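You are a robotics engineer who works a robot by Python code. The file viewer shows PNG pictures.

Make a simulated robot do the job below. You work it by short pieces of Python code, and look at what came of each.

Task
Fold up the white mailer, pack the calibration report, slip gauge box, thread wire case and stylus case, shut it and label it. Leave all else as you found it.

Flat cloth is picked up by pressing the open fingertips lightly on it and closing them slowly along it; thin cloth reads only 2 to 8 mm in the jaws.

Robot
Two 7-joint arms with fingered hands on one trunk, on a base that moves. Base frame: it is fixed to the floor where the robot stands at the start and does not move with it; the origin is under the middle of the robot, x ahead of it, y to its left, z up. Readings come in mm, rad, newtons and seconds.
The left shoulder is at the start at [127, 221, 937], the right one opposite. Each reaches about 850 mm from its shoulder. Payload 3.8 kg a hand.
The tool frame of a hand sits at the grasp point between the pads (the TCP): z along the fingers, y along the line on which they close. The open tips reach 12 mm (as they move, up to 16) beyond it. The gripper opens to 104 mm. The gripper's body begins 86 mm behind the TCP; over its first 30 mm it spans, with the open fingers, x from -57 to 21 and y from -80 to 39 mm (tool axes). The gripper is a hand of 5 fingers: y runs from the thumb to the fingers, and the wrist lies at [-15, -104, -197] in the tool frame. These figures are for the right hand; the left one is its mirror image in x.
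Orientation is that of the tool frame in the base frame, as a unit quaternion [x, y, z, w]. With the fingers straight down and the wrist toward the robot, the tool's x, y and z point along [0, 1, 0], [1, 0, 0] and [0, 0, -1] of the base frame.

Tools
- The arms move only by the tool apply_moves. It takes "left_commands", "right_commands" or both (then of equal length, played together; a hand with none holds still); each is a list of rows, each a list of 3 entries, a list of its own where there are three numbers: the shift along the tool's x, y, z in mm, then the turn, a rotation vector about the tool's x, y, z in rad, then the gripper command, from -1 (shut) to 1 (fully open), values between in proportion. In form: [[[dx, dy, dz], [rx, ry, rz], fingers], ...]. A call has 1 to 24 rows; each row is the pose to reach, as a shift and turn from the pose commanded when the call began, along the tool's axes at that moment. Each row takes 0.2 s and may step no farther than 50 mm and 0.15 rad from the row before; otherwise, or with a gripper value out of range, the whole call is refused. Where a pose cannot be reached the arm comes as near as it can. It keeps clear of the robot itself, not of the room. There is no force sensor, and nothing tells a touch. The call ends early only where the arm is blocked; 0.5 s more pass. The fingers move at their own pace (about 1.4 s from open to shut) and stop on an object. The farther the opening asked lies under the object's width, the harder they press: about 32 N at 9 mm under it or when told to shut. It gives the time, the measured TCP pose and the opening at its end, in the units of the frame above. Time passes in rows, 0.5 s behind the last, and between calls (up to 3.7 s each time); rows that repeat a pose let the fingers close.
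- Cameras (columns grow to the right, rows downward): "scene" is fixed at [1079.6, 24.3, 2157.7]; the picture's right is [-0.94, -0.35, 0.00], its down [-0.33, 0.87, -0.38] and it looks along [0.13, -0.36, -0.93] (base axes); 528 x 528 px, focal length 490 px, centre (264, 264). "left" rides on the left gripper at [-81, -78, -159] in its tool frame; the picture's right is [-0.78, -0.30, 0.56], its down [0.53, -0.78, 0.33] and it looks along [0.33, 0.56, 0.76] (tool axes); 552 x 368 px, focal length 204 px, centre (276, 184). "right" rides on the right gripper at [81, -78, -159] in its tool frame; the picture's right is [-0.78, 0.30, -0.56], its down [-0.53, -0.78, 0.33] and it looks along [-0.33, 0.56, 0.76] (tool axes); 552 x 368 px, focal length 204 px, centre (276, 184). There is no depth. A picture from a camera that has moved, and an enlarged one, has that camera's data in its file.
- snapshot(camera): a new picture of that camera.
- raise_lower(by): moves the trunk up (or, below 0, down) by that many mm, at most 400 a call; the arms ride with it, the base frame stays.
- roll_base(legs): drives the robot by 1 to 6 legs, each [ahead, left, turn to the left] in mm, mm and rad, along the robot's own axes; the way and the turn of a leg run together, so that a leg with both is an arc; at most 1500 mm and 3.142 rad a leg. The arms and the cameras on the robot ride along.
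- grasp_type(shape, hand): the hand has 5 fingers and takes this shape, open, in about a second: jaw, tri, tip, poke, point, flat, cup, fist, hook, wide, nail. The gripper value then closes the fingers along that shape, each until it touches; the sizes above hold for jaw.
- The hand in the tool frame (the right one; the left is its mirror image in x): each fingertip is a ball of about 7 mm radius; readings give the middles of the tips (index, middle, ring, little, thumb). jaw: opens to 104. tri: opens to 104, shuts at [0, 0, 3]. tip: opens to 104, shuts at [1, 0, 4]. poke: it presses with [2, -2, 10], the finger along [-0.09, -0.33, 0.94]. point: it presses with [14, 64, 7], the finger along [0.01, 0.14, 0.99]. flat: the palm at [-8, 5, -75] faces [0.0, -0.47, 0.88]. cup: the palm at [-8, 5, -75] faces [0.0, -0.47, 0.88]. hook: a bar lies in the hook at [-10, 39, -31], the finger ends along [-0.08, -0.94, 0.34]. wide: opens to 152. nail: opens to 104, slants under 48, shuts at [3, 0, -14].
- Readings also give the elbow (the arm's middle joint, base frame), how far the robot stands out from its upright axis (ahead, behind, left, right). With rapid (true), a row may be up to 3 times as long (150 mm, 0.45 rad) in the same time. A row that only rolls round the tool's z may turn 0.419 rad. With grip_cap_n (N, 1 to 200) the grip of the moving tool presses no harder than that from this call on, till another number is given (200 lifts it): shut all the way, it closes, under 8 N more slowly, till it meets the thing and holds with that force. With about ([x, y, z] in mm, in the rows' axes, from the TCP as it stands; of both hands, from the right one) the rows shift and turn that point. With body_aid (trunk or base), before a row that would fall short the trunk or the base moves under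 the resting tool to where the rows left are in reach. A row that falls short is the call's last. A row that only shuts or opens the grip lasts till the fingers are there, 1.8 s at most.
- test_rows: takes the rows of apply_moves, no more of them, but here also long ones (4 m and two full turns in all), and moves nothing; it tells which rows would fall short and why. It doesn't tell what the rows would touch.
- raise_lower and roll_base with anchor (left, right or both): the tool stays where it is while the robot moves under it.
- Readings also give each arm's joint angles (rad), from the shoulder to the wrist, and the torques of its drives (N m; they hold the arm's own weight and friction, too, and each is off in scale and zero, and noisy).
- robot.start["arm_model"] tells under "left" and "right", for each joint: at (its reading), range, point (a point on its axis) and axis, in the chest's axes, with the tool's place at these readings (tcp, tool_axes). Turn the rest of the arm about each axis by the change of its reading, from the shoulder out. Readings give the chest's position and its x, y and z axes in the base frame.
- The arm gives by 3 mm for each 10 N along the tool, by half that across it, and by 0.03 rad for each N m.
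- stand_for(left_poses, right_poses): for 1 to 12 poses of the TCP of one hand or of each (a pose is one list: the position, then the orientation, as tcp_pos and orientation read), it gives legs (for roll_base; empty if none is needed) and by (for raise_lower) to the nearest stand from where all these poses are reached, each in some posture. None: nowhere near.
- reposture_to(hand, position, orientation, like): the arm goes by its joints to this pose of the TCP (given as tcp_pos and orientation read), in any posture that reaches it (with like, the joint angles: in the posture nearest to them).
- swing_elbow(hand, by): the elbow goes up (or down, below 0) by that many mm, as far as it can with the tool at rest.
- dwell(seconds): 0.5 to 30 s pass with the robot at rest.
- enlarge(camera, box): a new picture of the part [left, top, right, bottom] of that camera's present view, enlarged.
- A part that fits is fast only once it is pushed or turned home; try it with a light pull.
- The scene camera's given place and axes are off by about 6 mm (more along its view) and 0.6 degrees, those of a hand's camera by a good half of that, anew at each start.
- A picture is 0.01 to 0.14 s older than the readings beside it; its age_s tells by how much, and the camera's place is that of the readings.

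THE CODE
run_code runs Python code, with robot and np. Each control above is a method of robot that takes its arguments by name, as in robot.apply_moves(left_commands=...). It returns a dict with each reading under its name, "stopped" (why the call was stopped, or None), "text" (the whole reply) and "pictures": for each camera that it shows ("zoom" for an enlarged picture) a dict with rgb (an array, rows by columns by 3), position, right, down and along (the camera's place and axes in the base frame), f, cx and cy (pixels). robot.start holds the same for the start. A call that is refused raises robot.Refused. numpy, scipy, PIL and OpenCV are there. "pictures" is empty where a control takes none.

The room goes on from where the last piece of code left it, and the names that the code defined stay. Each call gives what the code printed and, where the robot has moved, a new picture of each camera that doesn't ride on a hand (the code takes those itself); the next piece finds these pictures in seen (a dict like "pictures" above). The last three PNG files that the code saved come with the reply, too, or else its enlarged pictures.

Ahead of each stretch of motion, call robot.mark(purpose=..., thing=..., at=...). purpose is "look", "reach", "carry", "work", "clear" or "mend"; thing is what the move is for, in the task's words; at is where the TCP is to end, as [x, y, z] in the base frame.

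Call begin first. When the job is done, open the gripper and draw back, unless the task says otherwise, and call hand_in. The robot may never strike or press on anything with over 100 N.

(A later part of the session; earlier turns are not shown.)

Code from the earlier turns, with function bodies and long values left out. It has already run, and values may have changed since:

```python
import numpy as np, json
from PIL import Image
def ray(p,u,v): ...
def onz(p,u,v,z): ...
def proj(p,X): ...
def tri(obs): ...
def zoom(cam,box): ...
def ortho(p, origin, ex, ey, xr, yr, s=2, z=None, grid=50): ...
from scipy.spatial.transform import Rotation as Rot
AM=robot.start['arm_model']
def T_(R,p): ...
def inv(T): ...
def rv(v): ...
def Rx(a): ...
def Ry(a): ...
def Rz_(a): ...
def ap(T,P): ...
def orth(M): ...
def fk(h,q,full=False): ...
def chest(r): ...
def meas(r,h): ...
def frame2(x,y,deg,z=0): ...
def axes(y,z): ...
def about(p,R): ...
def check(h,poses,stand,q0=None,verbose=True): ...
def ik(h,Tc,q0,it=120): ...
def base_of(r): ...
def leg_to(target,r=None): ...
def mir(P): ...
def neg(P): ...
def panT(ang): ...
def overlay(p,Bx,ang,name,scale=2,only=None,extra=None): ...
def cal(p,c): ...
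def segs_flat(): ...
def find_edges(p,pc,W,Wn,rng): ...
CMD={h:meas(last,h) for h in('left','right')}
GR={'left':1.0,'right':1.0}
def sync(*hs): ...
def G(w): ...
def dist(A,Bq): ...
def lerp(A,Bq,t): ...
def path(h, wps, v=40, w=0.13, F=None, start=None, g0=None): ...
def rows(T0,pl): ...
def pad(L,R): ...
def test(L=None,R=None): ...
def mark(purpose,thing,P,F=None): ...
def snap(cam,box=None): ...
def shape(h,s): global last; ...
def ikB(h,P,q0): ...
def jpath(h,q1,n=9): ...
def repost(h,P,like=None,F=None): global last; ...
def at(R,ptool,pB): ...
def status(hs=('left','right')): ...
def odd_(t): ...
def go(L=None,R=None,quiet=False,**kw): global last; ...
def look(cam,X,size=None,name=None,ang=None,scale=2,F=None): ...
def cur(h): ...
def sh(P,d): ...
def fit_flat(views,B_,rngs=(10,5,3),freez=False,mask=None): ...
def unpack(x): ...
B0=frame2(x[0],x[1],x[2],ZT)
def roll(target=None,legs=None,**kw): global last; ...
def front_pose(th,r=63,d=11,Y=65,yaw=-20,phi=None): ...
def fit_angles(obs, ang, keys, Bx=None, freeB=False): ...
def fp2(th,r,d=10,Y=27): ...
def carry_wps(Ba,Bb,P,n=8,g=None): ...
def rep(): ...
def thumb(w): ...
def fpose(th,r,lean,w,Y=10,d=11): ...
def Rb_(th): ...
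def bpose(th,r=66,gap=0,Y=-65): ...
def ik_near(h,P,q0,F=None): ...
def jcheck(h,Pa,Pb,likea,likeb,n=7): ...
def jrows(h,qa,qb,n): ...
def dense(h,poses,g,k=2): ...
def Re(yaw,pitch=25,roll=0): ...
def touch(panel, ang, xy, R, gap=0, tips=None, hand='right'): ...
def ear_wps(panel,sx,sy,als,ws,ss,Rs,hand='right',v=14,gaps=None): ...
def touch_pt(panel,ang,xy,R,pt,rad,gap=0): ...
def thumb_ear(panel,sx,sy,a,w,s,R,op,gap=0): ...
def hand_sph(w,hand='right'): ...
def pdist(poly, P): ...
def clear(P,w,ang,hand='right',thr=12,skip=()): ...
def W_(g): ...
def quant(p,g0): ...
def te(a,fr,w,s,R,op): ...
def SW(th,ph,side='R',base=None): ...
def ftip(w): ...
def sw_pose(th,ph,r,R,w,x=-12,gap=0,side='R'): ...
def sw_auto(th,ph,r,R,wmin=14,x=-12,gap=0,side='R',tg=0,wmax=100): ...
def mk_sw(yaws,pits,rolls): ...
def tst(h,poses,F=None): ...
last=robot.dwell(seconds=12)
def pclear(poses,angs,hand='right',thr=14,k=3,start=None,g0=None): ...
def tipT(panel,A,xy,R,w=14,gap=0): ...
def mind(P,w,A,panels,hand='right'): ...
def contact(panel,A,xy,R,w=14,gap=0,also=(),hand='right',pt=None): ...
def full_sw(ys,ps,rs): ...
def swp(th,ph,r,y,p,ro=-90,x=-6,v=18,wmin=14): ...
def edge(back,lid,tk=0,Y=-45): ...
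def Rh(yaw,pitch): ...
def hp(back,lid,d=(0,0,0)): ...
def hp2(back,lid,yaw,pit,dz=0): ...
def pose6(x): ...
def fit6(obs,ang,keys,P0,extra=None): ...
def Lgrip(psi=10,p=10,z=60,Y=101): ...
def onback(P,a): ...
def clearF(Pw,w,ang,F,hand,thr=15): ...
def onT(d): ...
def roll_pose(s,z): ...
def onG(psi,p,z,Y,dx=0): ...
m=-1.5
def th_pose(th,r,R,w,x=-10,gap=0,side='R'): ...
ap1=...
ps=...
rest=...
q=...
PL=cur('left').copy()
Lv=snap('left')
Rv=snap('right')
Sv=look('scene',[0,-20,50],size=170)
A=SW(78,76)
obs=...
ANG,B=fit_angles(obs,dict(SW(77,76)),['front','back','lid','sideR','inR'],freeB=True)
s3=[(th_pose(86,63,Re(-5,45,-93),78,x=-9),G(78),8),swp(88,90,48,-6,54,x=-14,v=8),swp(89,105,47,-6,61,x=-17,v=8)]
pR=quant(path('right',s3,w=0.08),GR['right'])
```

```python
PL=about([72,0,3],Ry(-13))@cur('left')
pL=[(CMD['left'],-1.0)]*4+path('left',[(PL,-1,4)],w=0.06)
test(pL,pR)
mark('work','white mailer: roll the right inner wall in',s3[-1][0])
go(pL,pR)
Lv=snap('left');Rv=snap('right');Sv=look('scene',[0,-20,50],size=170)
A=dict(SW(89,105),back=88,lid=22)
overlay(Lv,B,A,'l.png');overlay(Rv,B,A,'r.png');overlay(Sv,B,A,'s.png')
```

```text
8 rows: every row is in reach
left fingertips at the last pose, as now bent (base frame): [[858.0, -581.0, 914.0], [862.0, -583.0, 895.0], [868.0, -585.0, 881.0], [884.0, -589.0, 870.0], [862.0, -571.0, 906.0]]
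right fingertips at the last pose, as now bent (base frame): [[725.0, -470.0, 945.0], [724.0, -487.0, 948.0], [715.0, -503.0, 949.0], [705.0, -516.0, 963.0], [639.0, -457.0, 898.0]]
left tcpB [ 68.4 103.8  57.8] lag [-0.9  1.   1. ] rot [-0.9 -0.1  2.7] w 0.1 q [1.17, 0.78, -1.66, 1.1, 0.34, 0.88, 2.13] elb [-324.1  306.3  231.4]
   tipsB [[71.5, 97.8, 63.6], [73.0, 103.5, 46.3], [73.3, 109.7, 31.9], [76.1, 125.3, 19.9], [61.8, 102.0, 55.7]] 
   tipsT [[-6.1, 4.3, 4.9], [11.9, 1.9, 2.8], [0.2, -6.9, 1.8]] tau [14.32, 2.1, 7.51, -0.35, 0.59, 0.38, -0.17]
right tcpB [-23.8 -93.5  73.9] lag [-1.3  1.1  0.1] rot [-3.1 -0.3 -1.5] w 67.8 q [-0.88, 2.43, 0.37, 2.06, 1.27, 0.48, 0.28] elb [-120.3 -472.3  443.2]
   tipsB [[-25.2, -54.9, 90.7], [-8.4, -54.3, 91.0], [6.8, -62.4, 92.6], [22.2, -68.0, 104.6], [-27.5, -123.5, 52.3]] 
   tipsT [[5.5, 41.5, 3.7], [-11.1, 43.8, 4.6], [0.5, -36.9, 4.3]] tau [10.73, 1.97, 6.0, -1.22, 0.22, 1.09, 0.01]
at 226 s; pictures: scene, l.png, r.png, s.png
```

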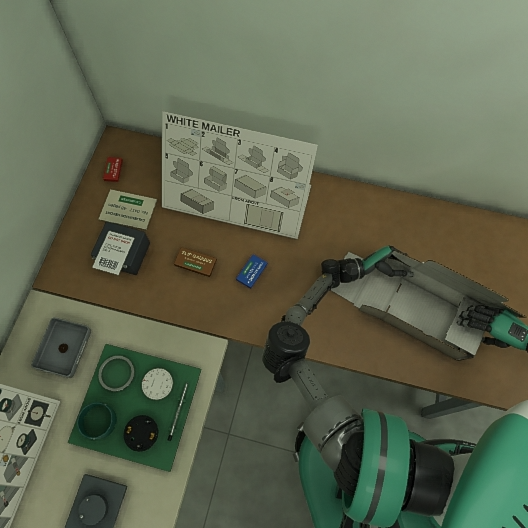

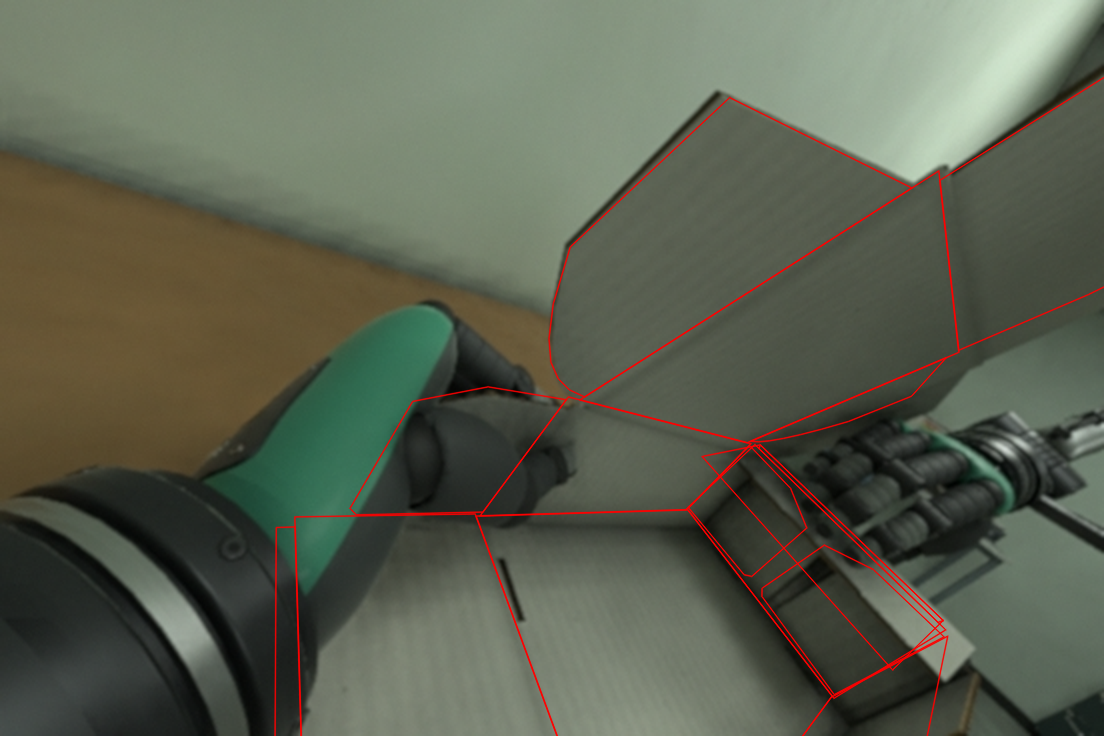

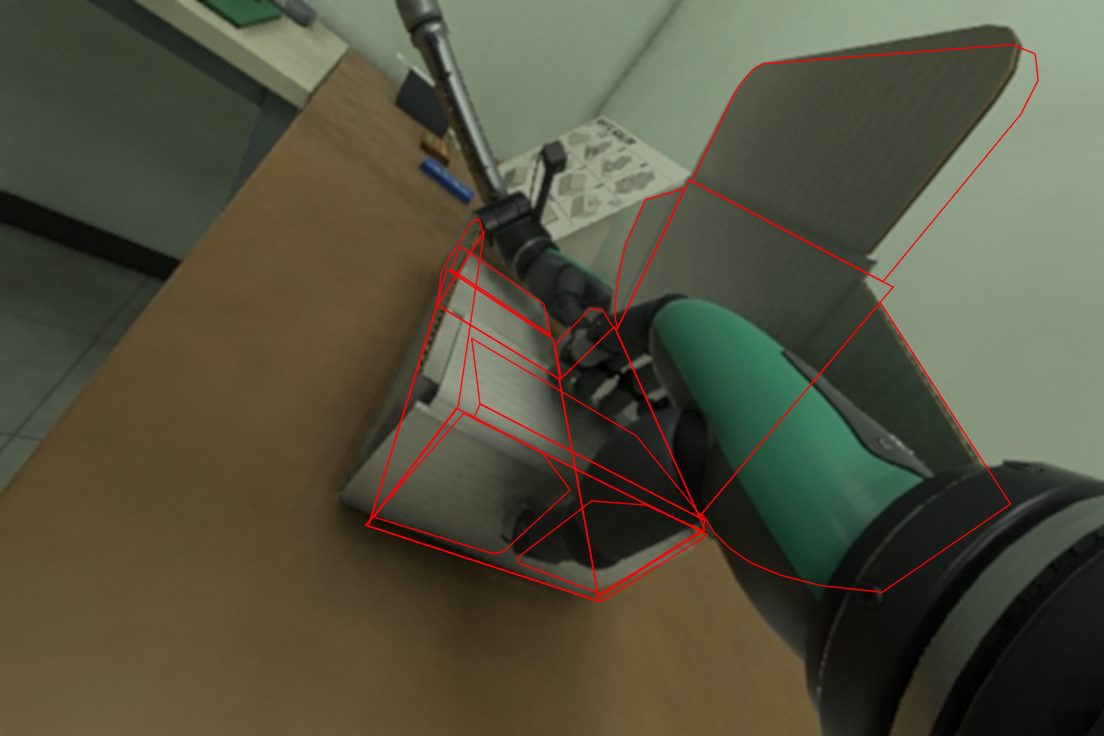

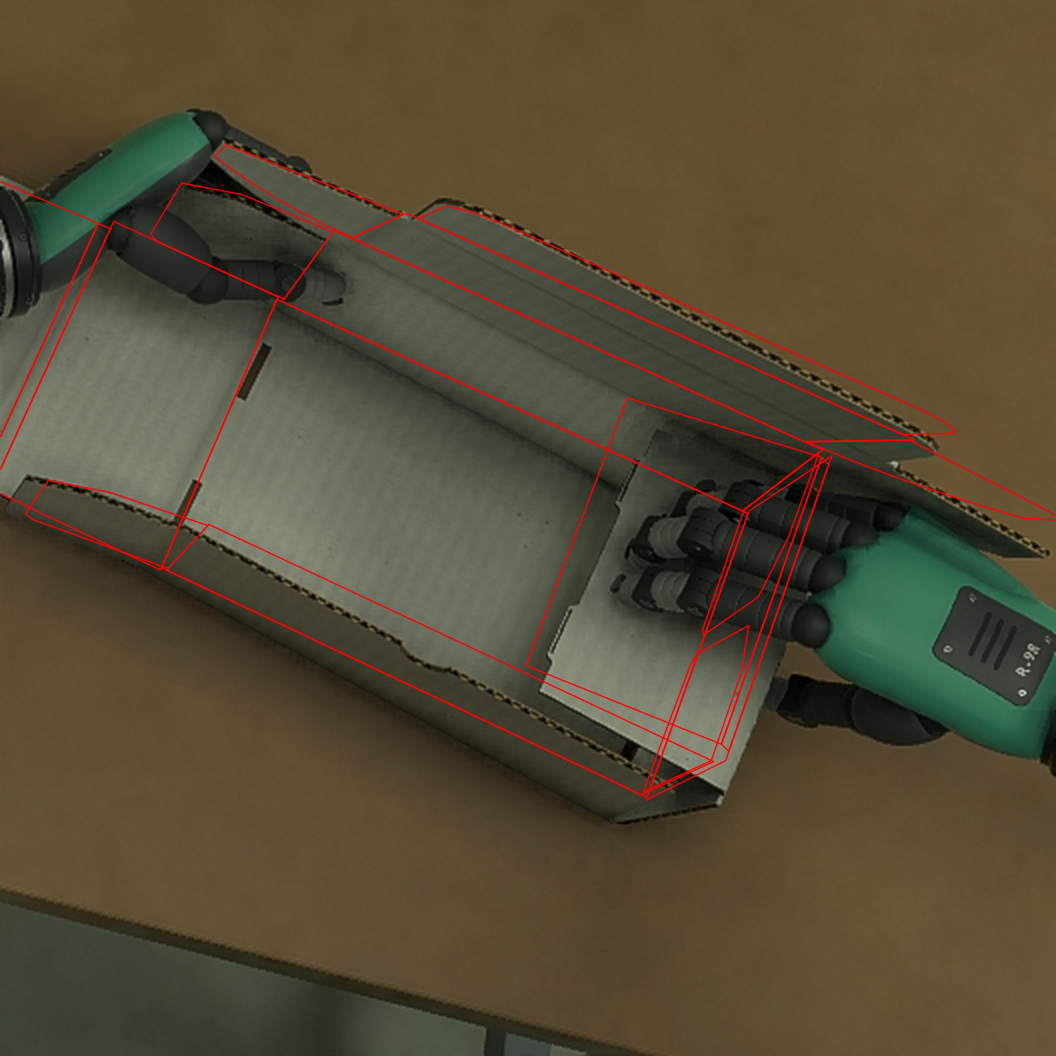

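```python
obs=[(Sv,'base',(38,107.1),254,373),(Sv,'base',(-26.5,107.1),197,482),(Sv,'sideR',(-73.3,-195,m),720,801),(Sv,'sideR',(-73.3,-113,m),612,821),(Sv,'front',(-153,-110.5,m),676,792),(Sv,'earFL',(-135.5,177.5,m),27,477),(Sv,'inR',(-66.5,-281,-3),540,691),(Sv,'inR',(66.5,-281,-3),657,428),
(Sv,'lid',(293,-102.5,m),895,465),(Sv,'wingR',(261,-174,m),1048,553),(Sv,'wingL',(261,174,m),225,143),(Lv,'base',(38,107.1),512,590),(Lv,'inR',(-66.5,-281,-3),946,680),(Lv,'front',(-153,-110.5,m),976,674),(Lv,'lid',(153,102.5,0),583,402),(Lv,'wingL',(261,174),724,95),
(Rv,'inR',(-66.5,-281,-3),446,311),(Rv,'sideR',(-73.3,-195,-3),415,404),(Rv,'sideR',(-73.3,-113,-3),340,499),(Rv,'lid',(293,-102.5),876,261)]
ANG,B=fit_angles(obs,dict(SW(80,100),back=85,lid=24),['front','back','lid','sideR','inR'],freeB=True)
status()
q=look('left',[0,-110,50],size=130,name='l.png',ang=ANG);overlay(Sv,B,ANG,'s.png');overlay(Rv,B,ANG,'r.png')
```

```text
{'front': np.float64(87.6), 'back': np.float64(86.7), 'lid': np.float64(23.4), 'sideR': np.float64(79.1), 'inR': np.float64(58.3)} [-10.5   4.9  -3.2] res [0.4 3.3 3.1 2.8 1.1 0.8 1.8 1.4 0.6 0.7 2.2 1.5 2.8 2.6 1.1 1.2 8.3 2.1 3.  2.2]
left tcpB [ 73.3 103.1  57.8] lag [-1.   0.9  1. ] rot [-0.9 -0.1  2.7] w 0.1 q [1.17, 0.78, -1.66, 1.1, 0.34, 0.88, 2.13] elb [-329.9  283.5  231.4]
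   tipsB [[76.7, 97.2, 63.6], [77.9, 103.1, 46.3], [77.8, 109.2, 31.9], [79.7, 124.9, 19.9], [66.8, 100.9, 55.7]] 
   tipsT [[-6.1, 4.3, 4.9], [11.9, 1.9, 2.8], [0.2, -6.9, 1.8]] tau [14.32, 2.1, 7.51, -0.35, 0.59, 0.38, -0.17]
right tcpB [ -7.8 -99.   73.9] lag [-1.3  1.   0.1] rot [-3.  -0.5 -1.5] w 67.8 q [-0.88, 2.43, 0.37, 2.06, 1.27, 0.48, 0.28] elb [ -83.1 -482.6  443.2]
   tipsB [[-11.4, -60.6, 90.7], [5.3, -59.0, 91.0], [21.0, -66.3, 92.6], [36.6, -71.0, 104.6], [-9.8, -129.2, 52.3]] 
   tipsT [[5.5, 41.5, 3.7], [-11.1, 43.8, 4.6], [0.5, -36.9, 4.3]] tau [10.73, 1.97, 6.0, -1.22, 0.22, 1.09, 0.01]
at 226 s; pictures: l.png, s.png, r.png
```

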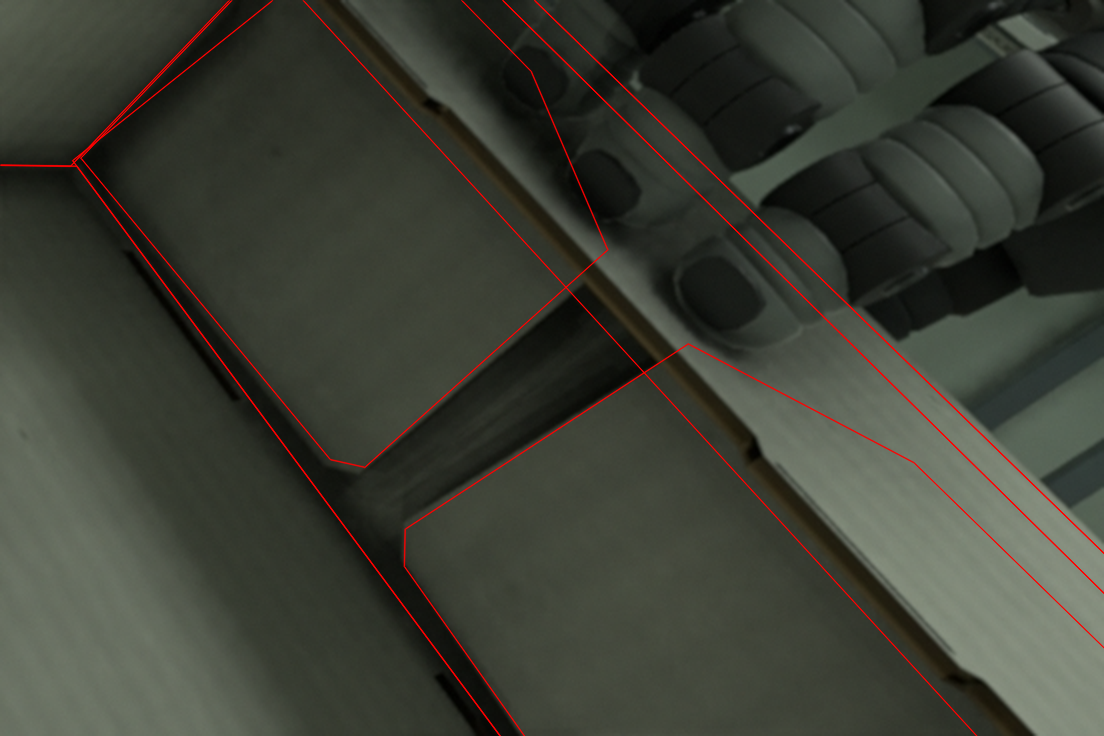

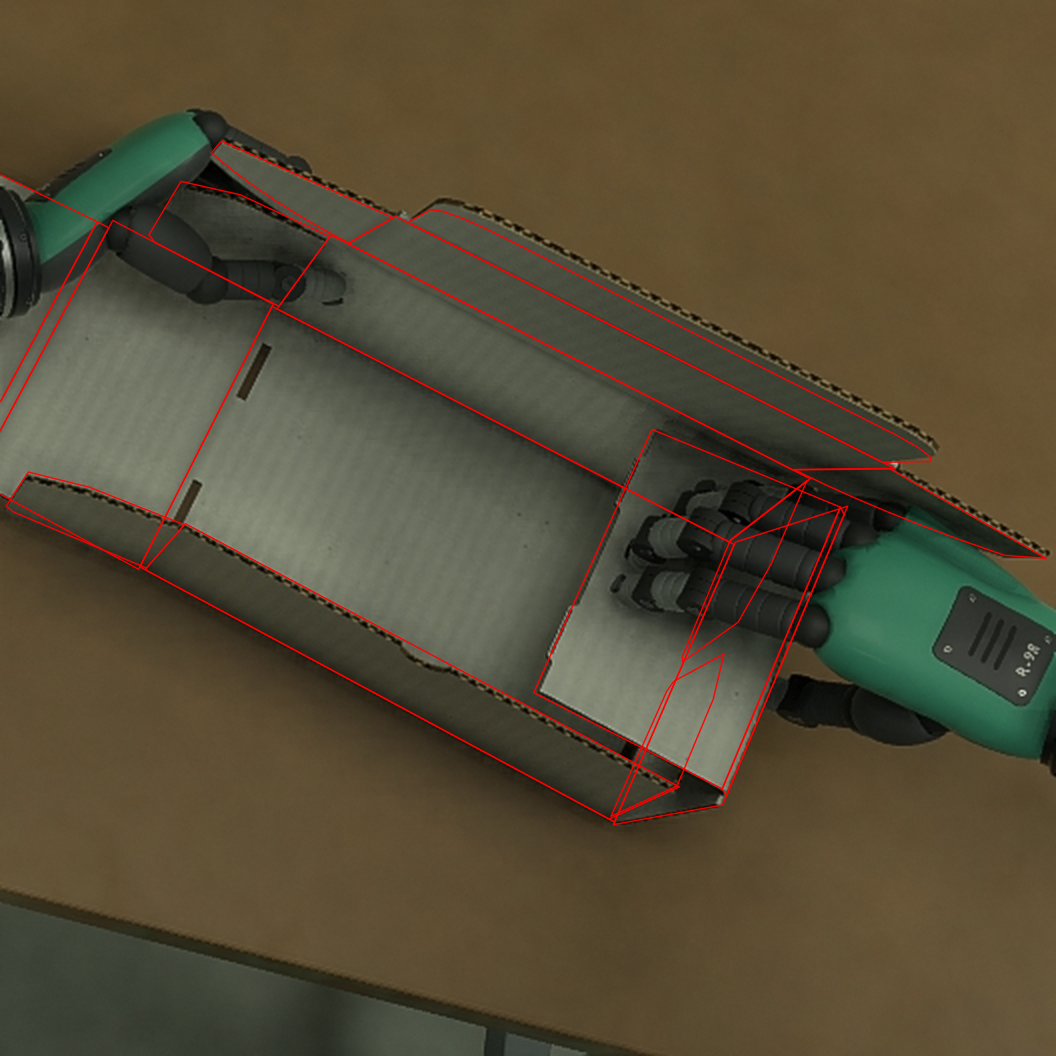

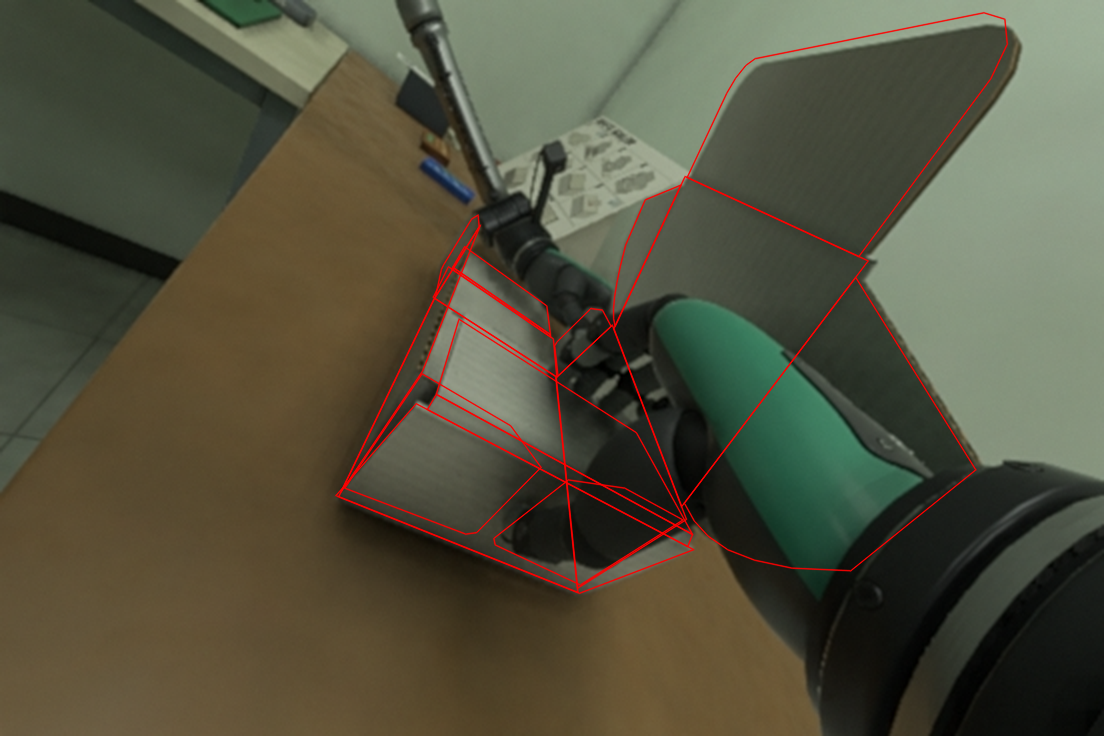

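```python
def swq(th,ph,r,y,p,tau,xt=-10,v=8,wmin=9,side='R',tg=0):
    R=Ry(-tau)@Re(y,p,-90)
    P,w=sw_auto(th,ph,r,R,x=0,wmin=wmin,tg=tg);P[0,3]+=xt-ap(P,thumb(w))[0];return (P,G(w),v,th,ph)
s4=[swq(89,106,46,-3,62,2,tg=-1),swq(90,128,47,-2,69,7,tg=-1),swq(90,150,48,-1,76,11,tg=-1)]
s5=[swq(90,168,49,0,81,12),swq(90,180,49,0,84,12)]
pclear([(p[0],p[1]) for p in s4+s5],[SW(p[3],p[4]) for p in s4+s5],k=1);print([round(W_(p[1])) for p in s4+s5])
print(tst('right',s4+s5))
pR=quant(path('right',s4,w=0.08),GR['right']);test(None,pR)
go(None,pR)
Lv=snap('left');Rv=snap('right');Sv=look('scene',[0,-20,50],size=170)
A=SW(90,150)
q=look('left',[0,-110,50],size=130,name='l.png',ang=A);overlay(Rv,B,A,'r.png');overlay(Sv,B,A,'s.png')
```

```text
0 1.0 [ -9. -94.  74.] ['lid:lit3 7', 'wingR:palm 2', 'earBR:th0 11', 'earFR:th0 2', 'sideR:th0 -2', 'spR:th0 12', 'inR:idx0 0']
1 1.0 [-11. -94.  59.] ['wingR:palm 13', 'earBR:th0 10', 'earFR:th0 1', 'sideR:th0 -2', 'inR:idx0 -0']
2 1.0 [-11. -99.  47.] ['earBR:th0 10', 'earFR:th0 2', 'sideR:th0 -1', 'spR:th1 14', 'inR:idx0 -0']
3 1.0 [ -11. -105.   40.] ['earBR:th0 10', 'earFR:th0 2', 'sideR:th0 -1', 'spR:lit1 13', 'inR:idx0 0']
4 1.0 [ -11. -110.   37.] ['earBR:lit0 4', 'earFR:th0 3', 'sideR:th0 -0', 'spR:lit1 7', 'inR:lit0 -2']
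[55, 49, 37, 24, 14]
every row is in reach
5 rows: every row is in reach
right fingertips at the last pose, as now bent (base frame): [[721.0, -462.0, 903.0], [721.0, -479.0, 907.0], [713.0, -492.0, 913.0], [709.0, -505.0, 928.0], [645.0, -458.0, 885.0]]
right tcpB [-14.3 -96.2  47.2] lag [-2.9  2.5 -0.2] rot [-2.8 -2.2  0.1] w 41.0 q [-0.86, 2.54, 0.42, 2.14, 2.0, 0.23, -0.5] elb [ -78.4 -456.4  466. ]
   tipsB [[-20.4, -66.5, 49.3], [-4.1, -65.6, 52.3], [12.2, -69.7, 59.1], [24.3, -71.8, 74.2], [-13.9, -118.4, 38.6]] 
   tipsT [[6.1, 29.5, 3.9], [-10.4, 30.6, 4.4], [0.9, -23.6, 3.0]] tau [11.01, 1.66, 5.05, -1.11, 0.05, 0.68, 0.03]
at 228 s; pictures: scene, l.png, r.png, s.png
```

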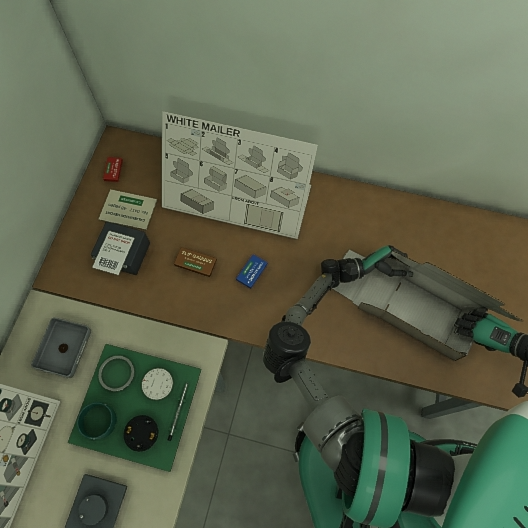

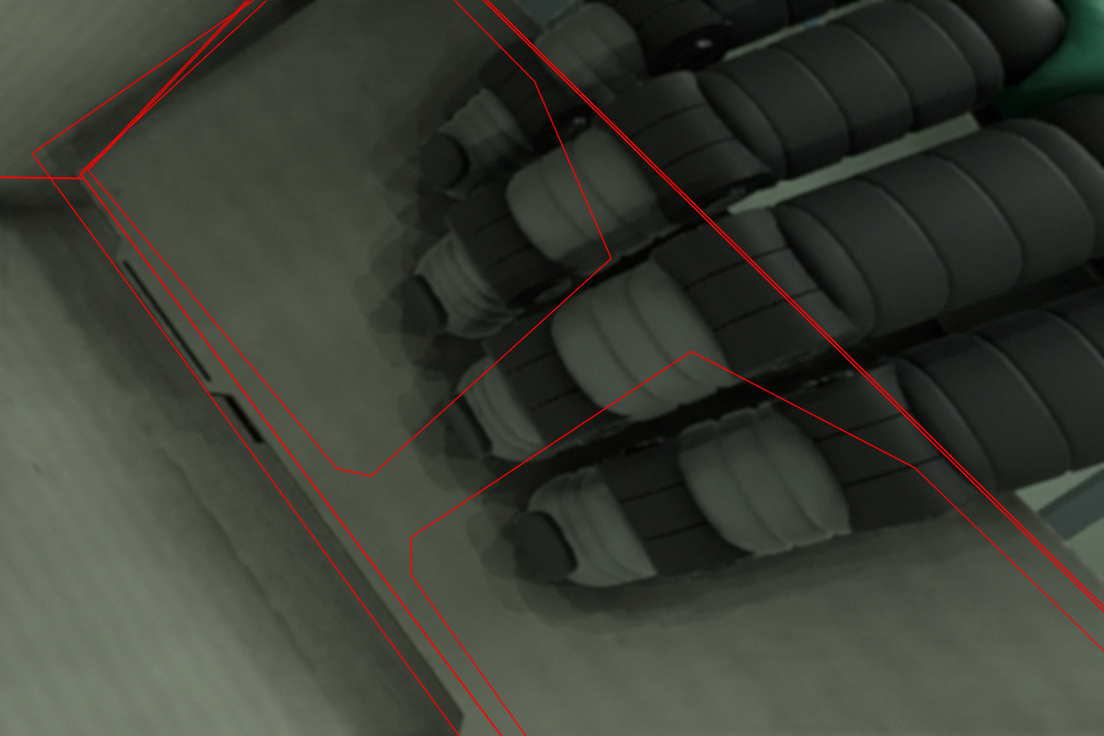

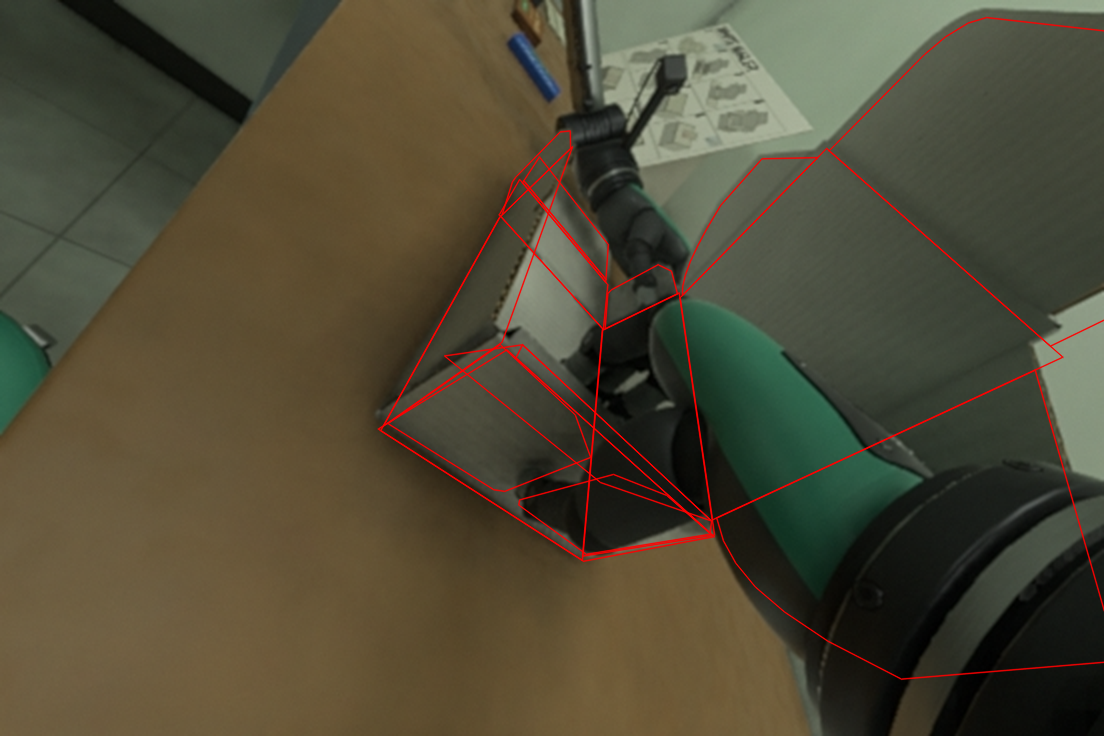

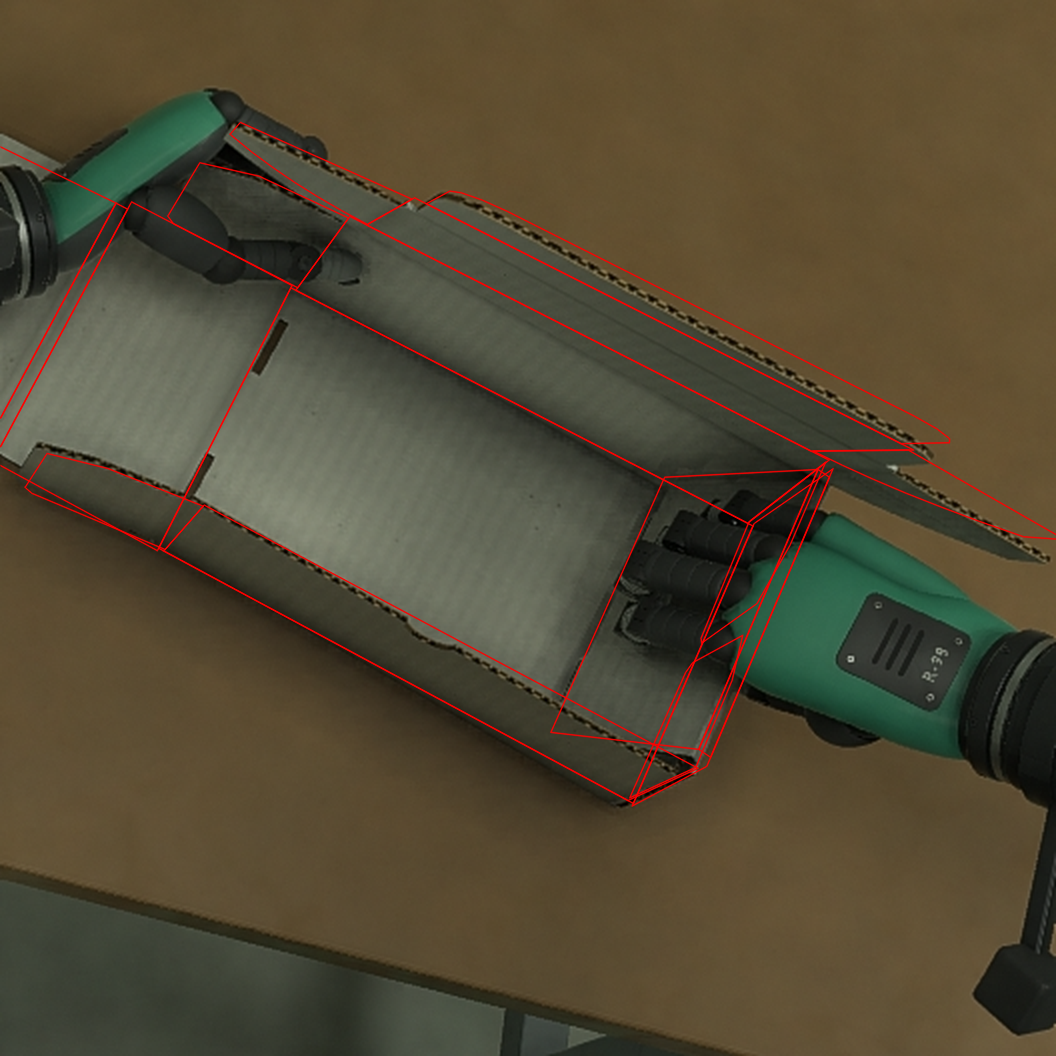

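```python
B=B@frame2(-2.3,2.6,-1.2)
s5=[swq(90,168,49,0,80,12,xt=-8),swq(90,180,49,0,83,12,xt=-8)]
s5[1]=(s5[1][0],-1.0,8)
pR=quant(path('right',s5,w=0.08),GR['right']);pR+= [(pR[-1][0],-1.0)]*3
test(None,pR)
mark('work','white mailer: press the right inner wall home',s5[-1][0])
go(None,pR);print(last['text'])
Lv=snap('left');Rv=snap('right');Sv=look('scene',[0,-20,50],size=170)
A=SW(90,180)
q=look('left',[0,-105,20],size=110,name='l.png');overlay(Rv,B,A,'r.png');overlay(Sv,B,A,'s.png')
```

```text
6 rows: every row is in reach
right fingertips at the last pose, as now bent (base frame): [[695.0, -457.0, 885.0], [694.0, -473.0, 890.0], [688.0, -487.0, 896.0], [686.0, -499.0, 911.0], [653.0, -454.0, 883.0]]
right tcpB [ -10.9 -108.4   39.3] lag [-1.9  1.9  2.2] rot [ 0.1 -1.7  1.3] w 17.7 q [-0.85, 2.57, 0.46, 2.16, 2.75, 0.15, -1.21] elb [ -70.1 -450.3  472.9]
   tipsB [[-15.0, -93.6, 37.5], [-0.2, -94.1, 40.8], [14.9, -94.8, 46.6], [27.2, -94.6, 61.8], [-10.3, -115.5, 38.0]] 
   tipsT [[4.4, 14.6, 2.7], [-10.8, 14.1, 2.5], [-0.3, -7.2, 0.5]] tau [9.86, 1.55, 5.52, -1.94, -0.1, 0.7, -0.02]
t: 229.7
left_tcp_pos: [865.3, -578.4, 907.1]
left_orientation: [0.768, -0.109, -0.629, 0.059]
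left_grip_width: 0.1
left_shape: jaw
left_fingertips: [[-6.1, 4.3, 4.9], [12.6, 2.8, 3.5], [27.8, -0.2, -0.2], [42.3, -0.8, -13.0], [-0.7, -7.9, 2.1]]
left_joint angles: [1.169, 0.771, -1.655, 1.094, 0.34, 0.881, 2.129]
left_joint torques: [14.17, 0.53, 6.7, 1.32, 0.32, 0.96, -0.12]
left_elbow: [1106.4, -214.2, 1084.5]
right_tcp_pos: [672.1, -456.9, 889.3]
right_orientation: [0.759, 0.64, -0.042, 0.114]
right_grip_width: 17.7
right_shape: jaw
right_fingertips: [[4.4, 14.6, 2.7], [-10.8, 14.1, 2.5], [-26.8, 13.7, -0.1], [-42.0, 15.4, -12.2], [-0.3, -7.2, 0.5]]
right_joint angles: [-0.852, 2.569, 0.456, 2.161, 2.749, 0.154, -1.21]
right_joint torques: [9.86, 1.55, 5.52, -1.94, -0.1, 0.7, -0.02]
right_elbow: [346.9, -336.1, 1322.9]
right joints allow a turn about the tool's z of: [0.0, -1.047]
trunk travel left (down, up): [-270.0, 187.0]
robot x, y, heading: [674.0, -31.2, -1.43]
stands out: [629.0, 372.0, 466.0, 442.0]
chest position: [675.9, -29.8, 1197.5]
chest axes: [[0.1377, -0.986, -0.0937], [0.9904, 0.1383, -0.0002], [0.0131, -0.0927, 0.9956]]
at 230 s; pictures: scene, l.png, r.png, s.png
```

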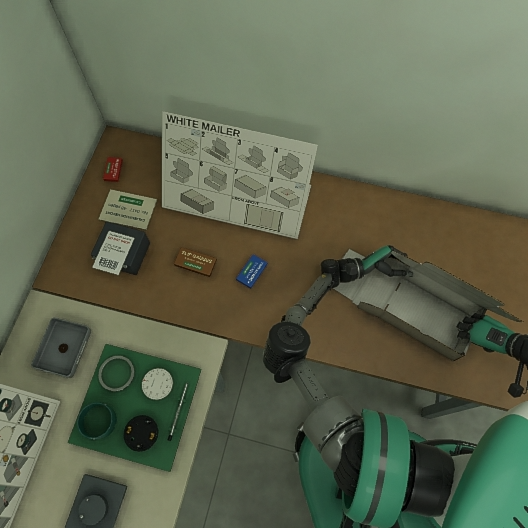

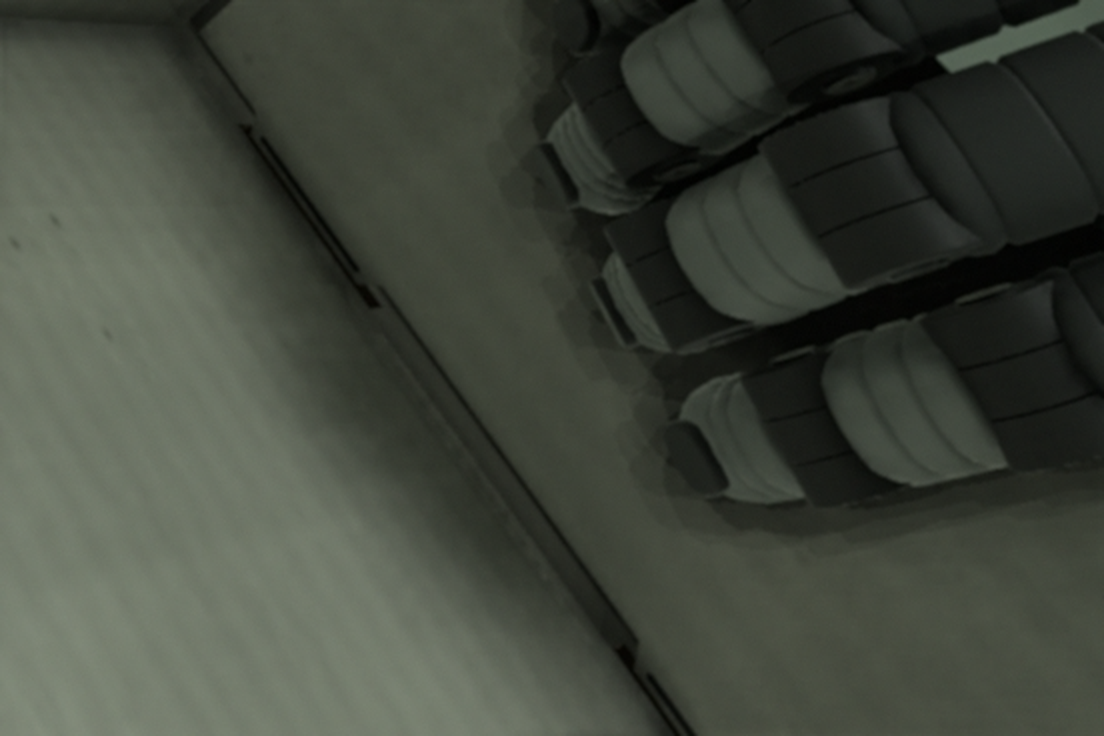

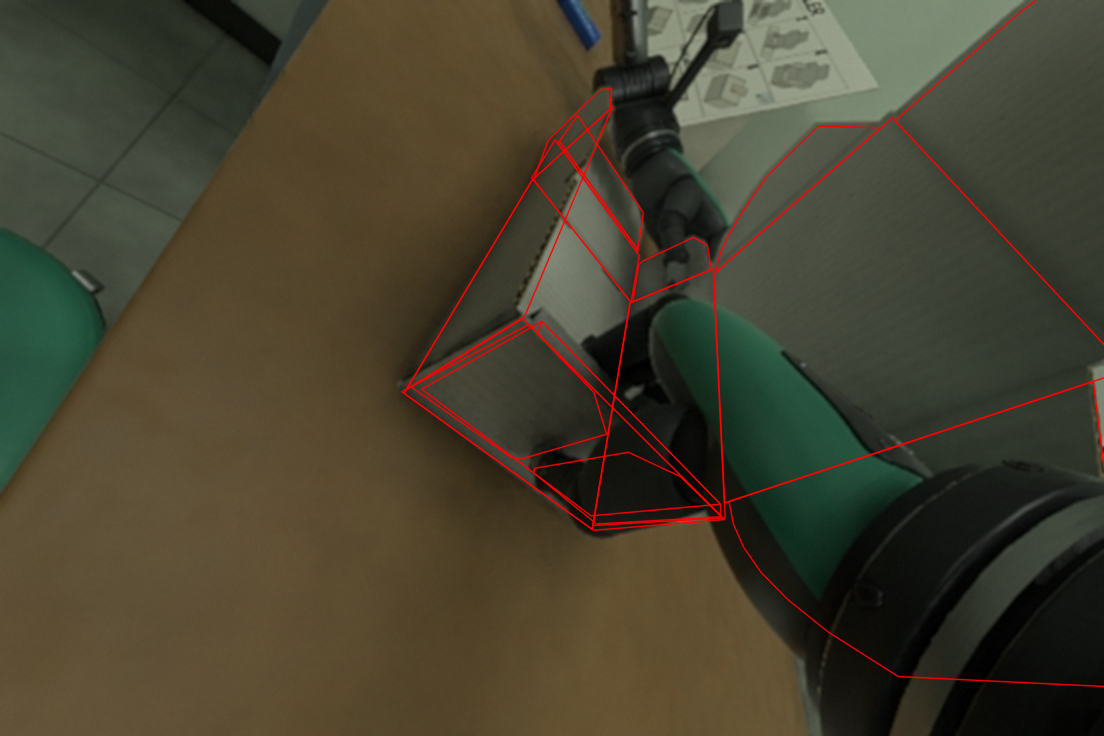

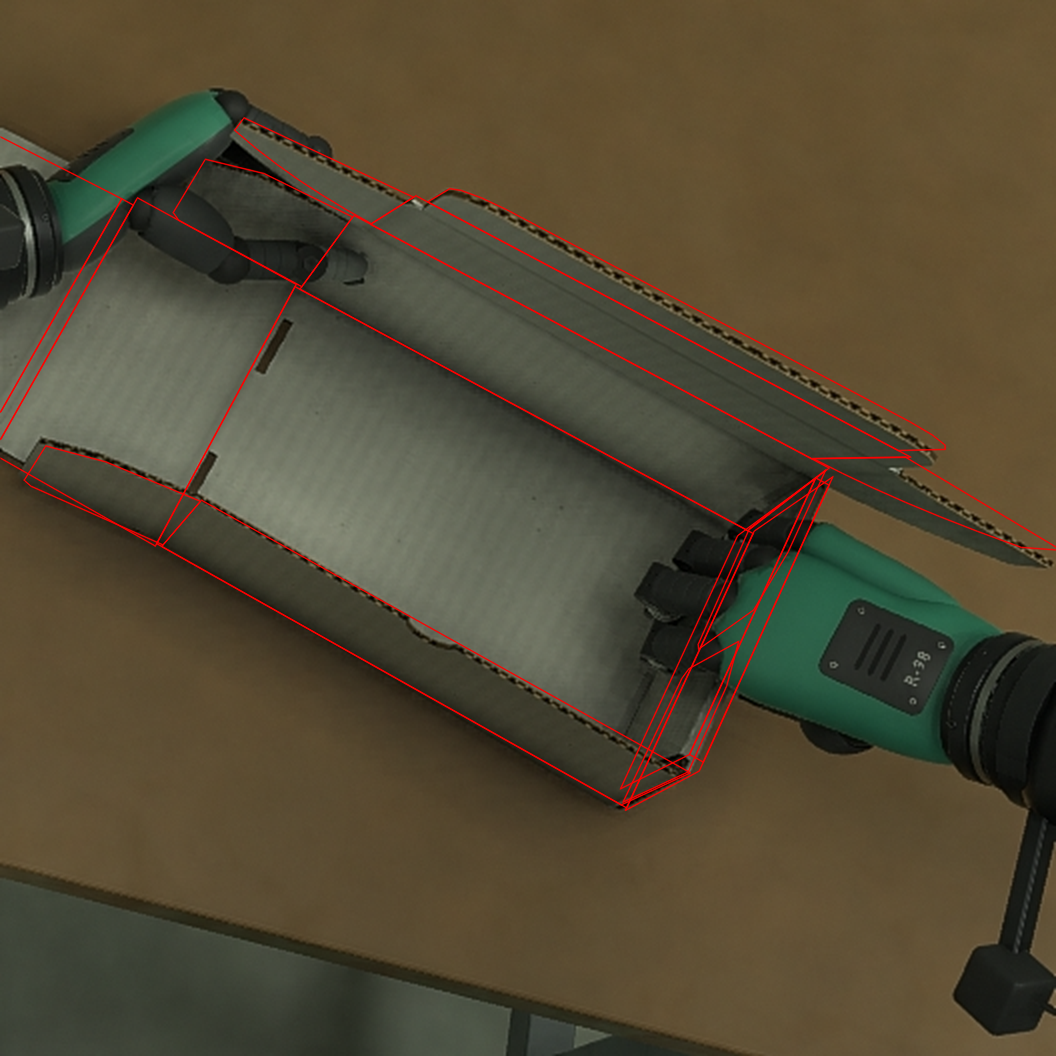

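```python
def bright(q,name,g=2.2,scale=2):
    im=np.clip(np.asarray(q['rgb']).astype(float)*g,0,255).astype(np.uint8)
    Image.fromarray(im).resize((im.shape[1]*scale,im.shape[0]*scale),Image.LANCZOS).save(name)
q=look('left',[38,-106,4],size=45);bright(q,'l.png')
q2=look('left',[-38,-106,4],size=50);bright(q2,'s.png')
q3=look('right',[-69,-110,86],size=60);bright(q3,'r.png')
print(q['position'],inv(B)@np.r_[q['position'],1])
```

```text
[1014.9 -489.8 1002.5] [-41.3 234.6 152.5   1. ]
at 230 s; pictures: l.png, s.png, r.png
```

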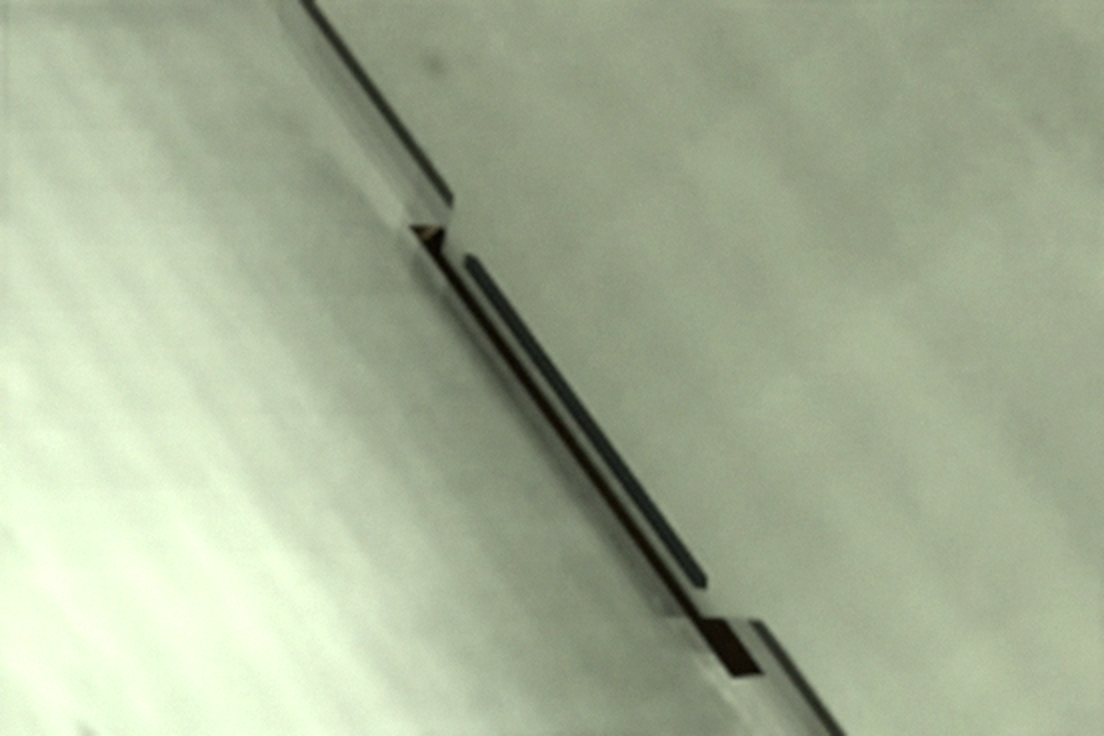

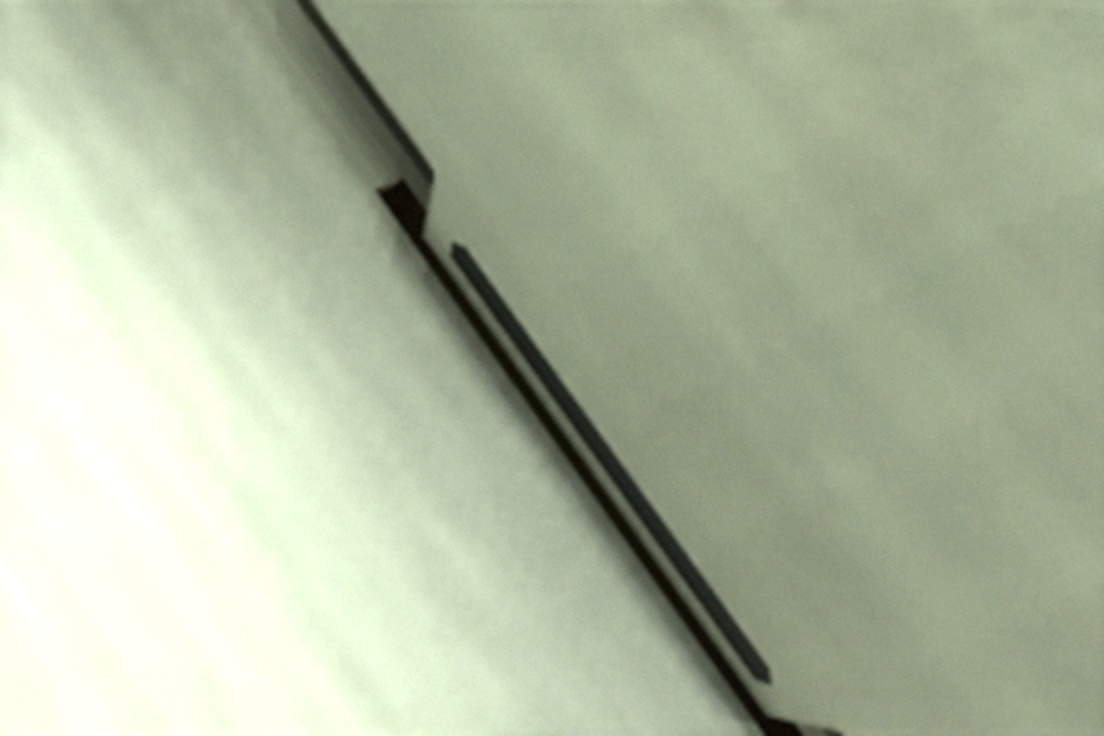

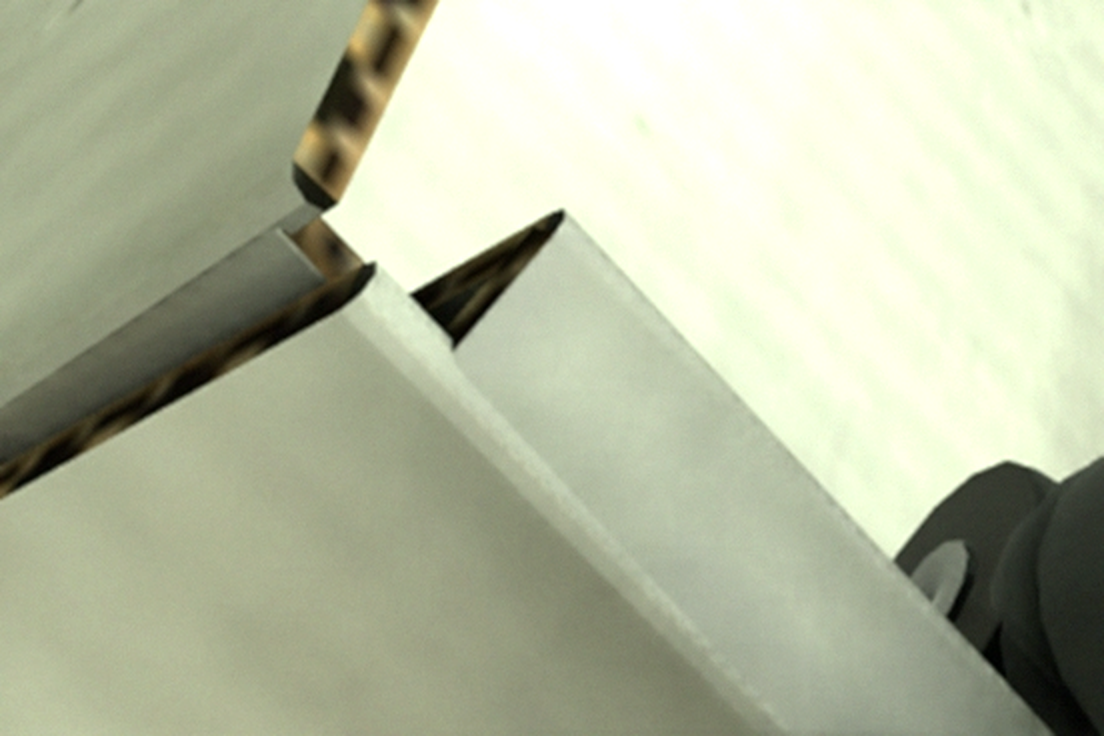

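```python
def selfmotion(h,q0,sgn,n=60,step=0.06):
    Tc=fk(h,q0);q=np.array(q0,float);rg=np.array(AM[h]['range']);out=[];prev=None
    for i in range(n):
        T,P,A_=fk(h,q,True);J=np.vstack([np.cross(A_,T[:3,3]-P).T/300,A_.T]);nv=np.linalg.svd(J)[2][-1]
        if prev is None: nv=nv*sgn*np.sign(nv[np.abs(nv).argmax()])
        elif nv@prev<0: nv=-nv
        prev=nv;q=q+nv*step
        for k in range(4):
            T,P,A_=fk(h,q,True);e=np.r_[(Tc[:3,3]-T[:3,3])/300,Rot.from_matrix(Tc[:3,:3]@T[:3,:3].T).as_rotvec()]
            J=np.vstack([np.cross(A_,T[:3,3]-P).T/300,A_.T]);q=q+np.linalg.pinv(J,1e-4)@e
        if i%6==0: print(q.round(2).tolist(),ap(inv(B0)@chest(last),P[3]),'LIM' if ((q<rg[:,0])|(q>rg[:,1])).any() else '')
q0=np.array(last['right_joint angles'])
selfmotion('right',q0,1,n=50,step=0.1);print();selfmotion('right',q0,-1,n=50,step=0.1)
P=cur('right')
for d in([0,0,-8],[0,-4,-8]):
    Q=P.copy();Q[:3,3]+=d;print(d,tst('right',[(Q,-1)]))
```

```text
[-0.84, 2.58, 0.45, 2.16, 2.68, 0.16, -1.14] [-174.8 -413.   472.8] LIM
[-0.79, 2.69, 0.37, 2.16, 2.32, 0.22, -0.69] [-172.  -386.9  491.8] LIM
[-0.71, 2.92, 0.24, 2.16, 2.06, 0.41, -0.27] [-171.2 -325.3  521.4] LIM
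[-0.65, 3.3, 0.08, 2.16, 2.04, 0.72, 0.02] [-183.4 -221.6  535.5] LIM
[-0.66, 3.7, -0.1, 2.16, 2.13, 1.04, 0.26] [-212.2 -117.3  506.2] LIM
[-0.77, 4.07, -0.33, 2.16, 2.27, 1.32, 0.48] [-249.6  -42.   441.6] LIM
[-1.04, 4.32, -0.69, 2.16, 2.41, 1.5, 0.65] [-279.4   -9.   377.8] LIM
[-1.42, 4.42, -1.12, 2.16, 2.51, 1.59, 0.77] [-296.3   -0.   337.4] LIM
[-1.82, 4.45, -1.55, 2.16, 2.58, 1.65, 0.85] [-307.8    1.8  308.1] LIM

[-0.86, 2.56, 0.47, 2.16, 2.81, 0.15, -1.28] [-175.7 -418.7  468. ] 
[-0.9, 2.49, 0.52, 2.16, 3.21, 0.14, -1.73] [-178.4 -433.   454.6] LIM
[-0.95, 2.43, 0.58, 2.16, 3.6, 0.16, -2.17] [-181.8 -447.   439.4] LIM
[-1.04, 2.34, 0.69, 2.16, 3.96, 0.22, -2.61] [-188.1 -465.8  414.5] LIM
[-1.27, 2.2, 0.95, 2.16, 4.2, 0.37, -2.97] [-202.  -490.7  366.9] LIM
[-1.62, 2.11, 1.34, 2.16, 4.25, 0.54, -3.18] [-220.5 -505.1  312. ] LIM
[-2.0, 2.11, 1.75, 2.16, 4.25, 0.7, -3.31] [-239.7 -506.5  260.9] LIM
[-2.38, 2.19, 2.15, 2.16, 4.21, 0.88, -3.44] [-262.7 -494.6  205.9] LIM
[-2.69, 2.39, 2.52, 2.16, 4.13, 1.1, -3.6] [-293.5 -458.4  141. ] LIM
[0, 0, -8] every row is in reach
[0, -4, -8] every row is in reach
at 230 s; pictures: scene
```

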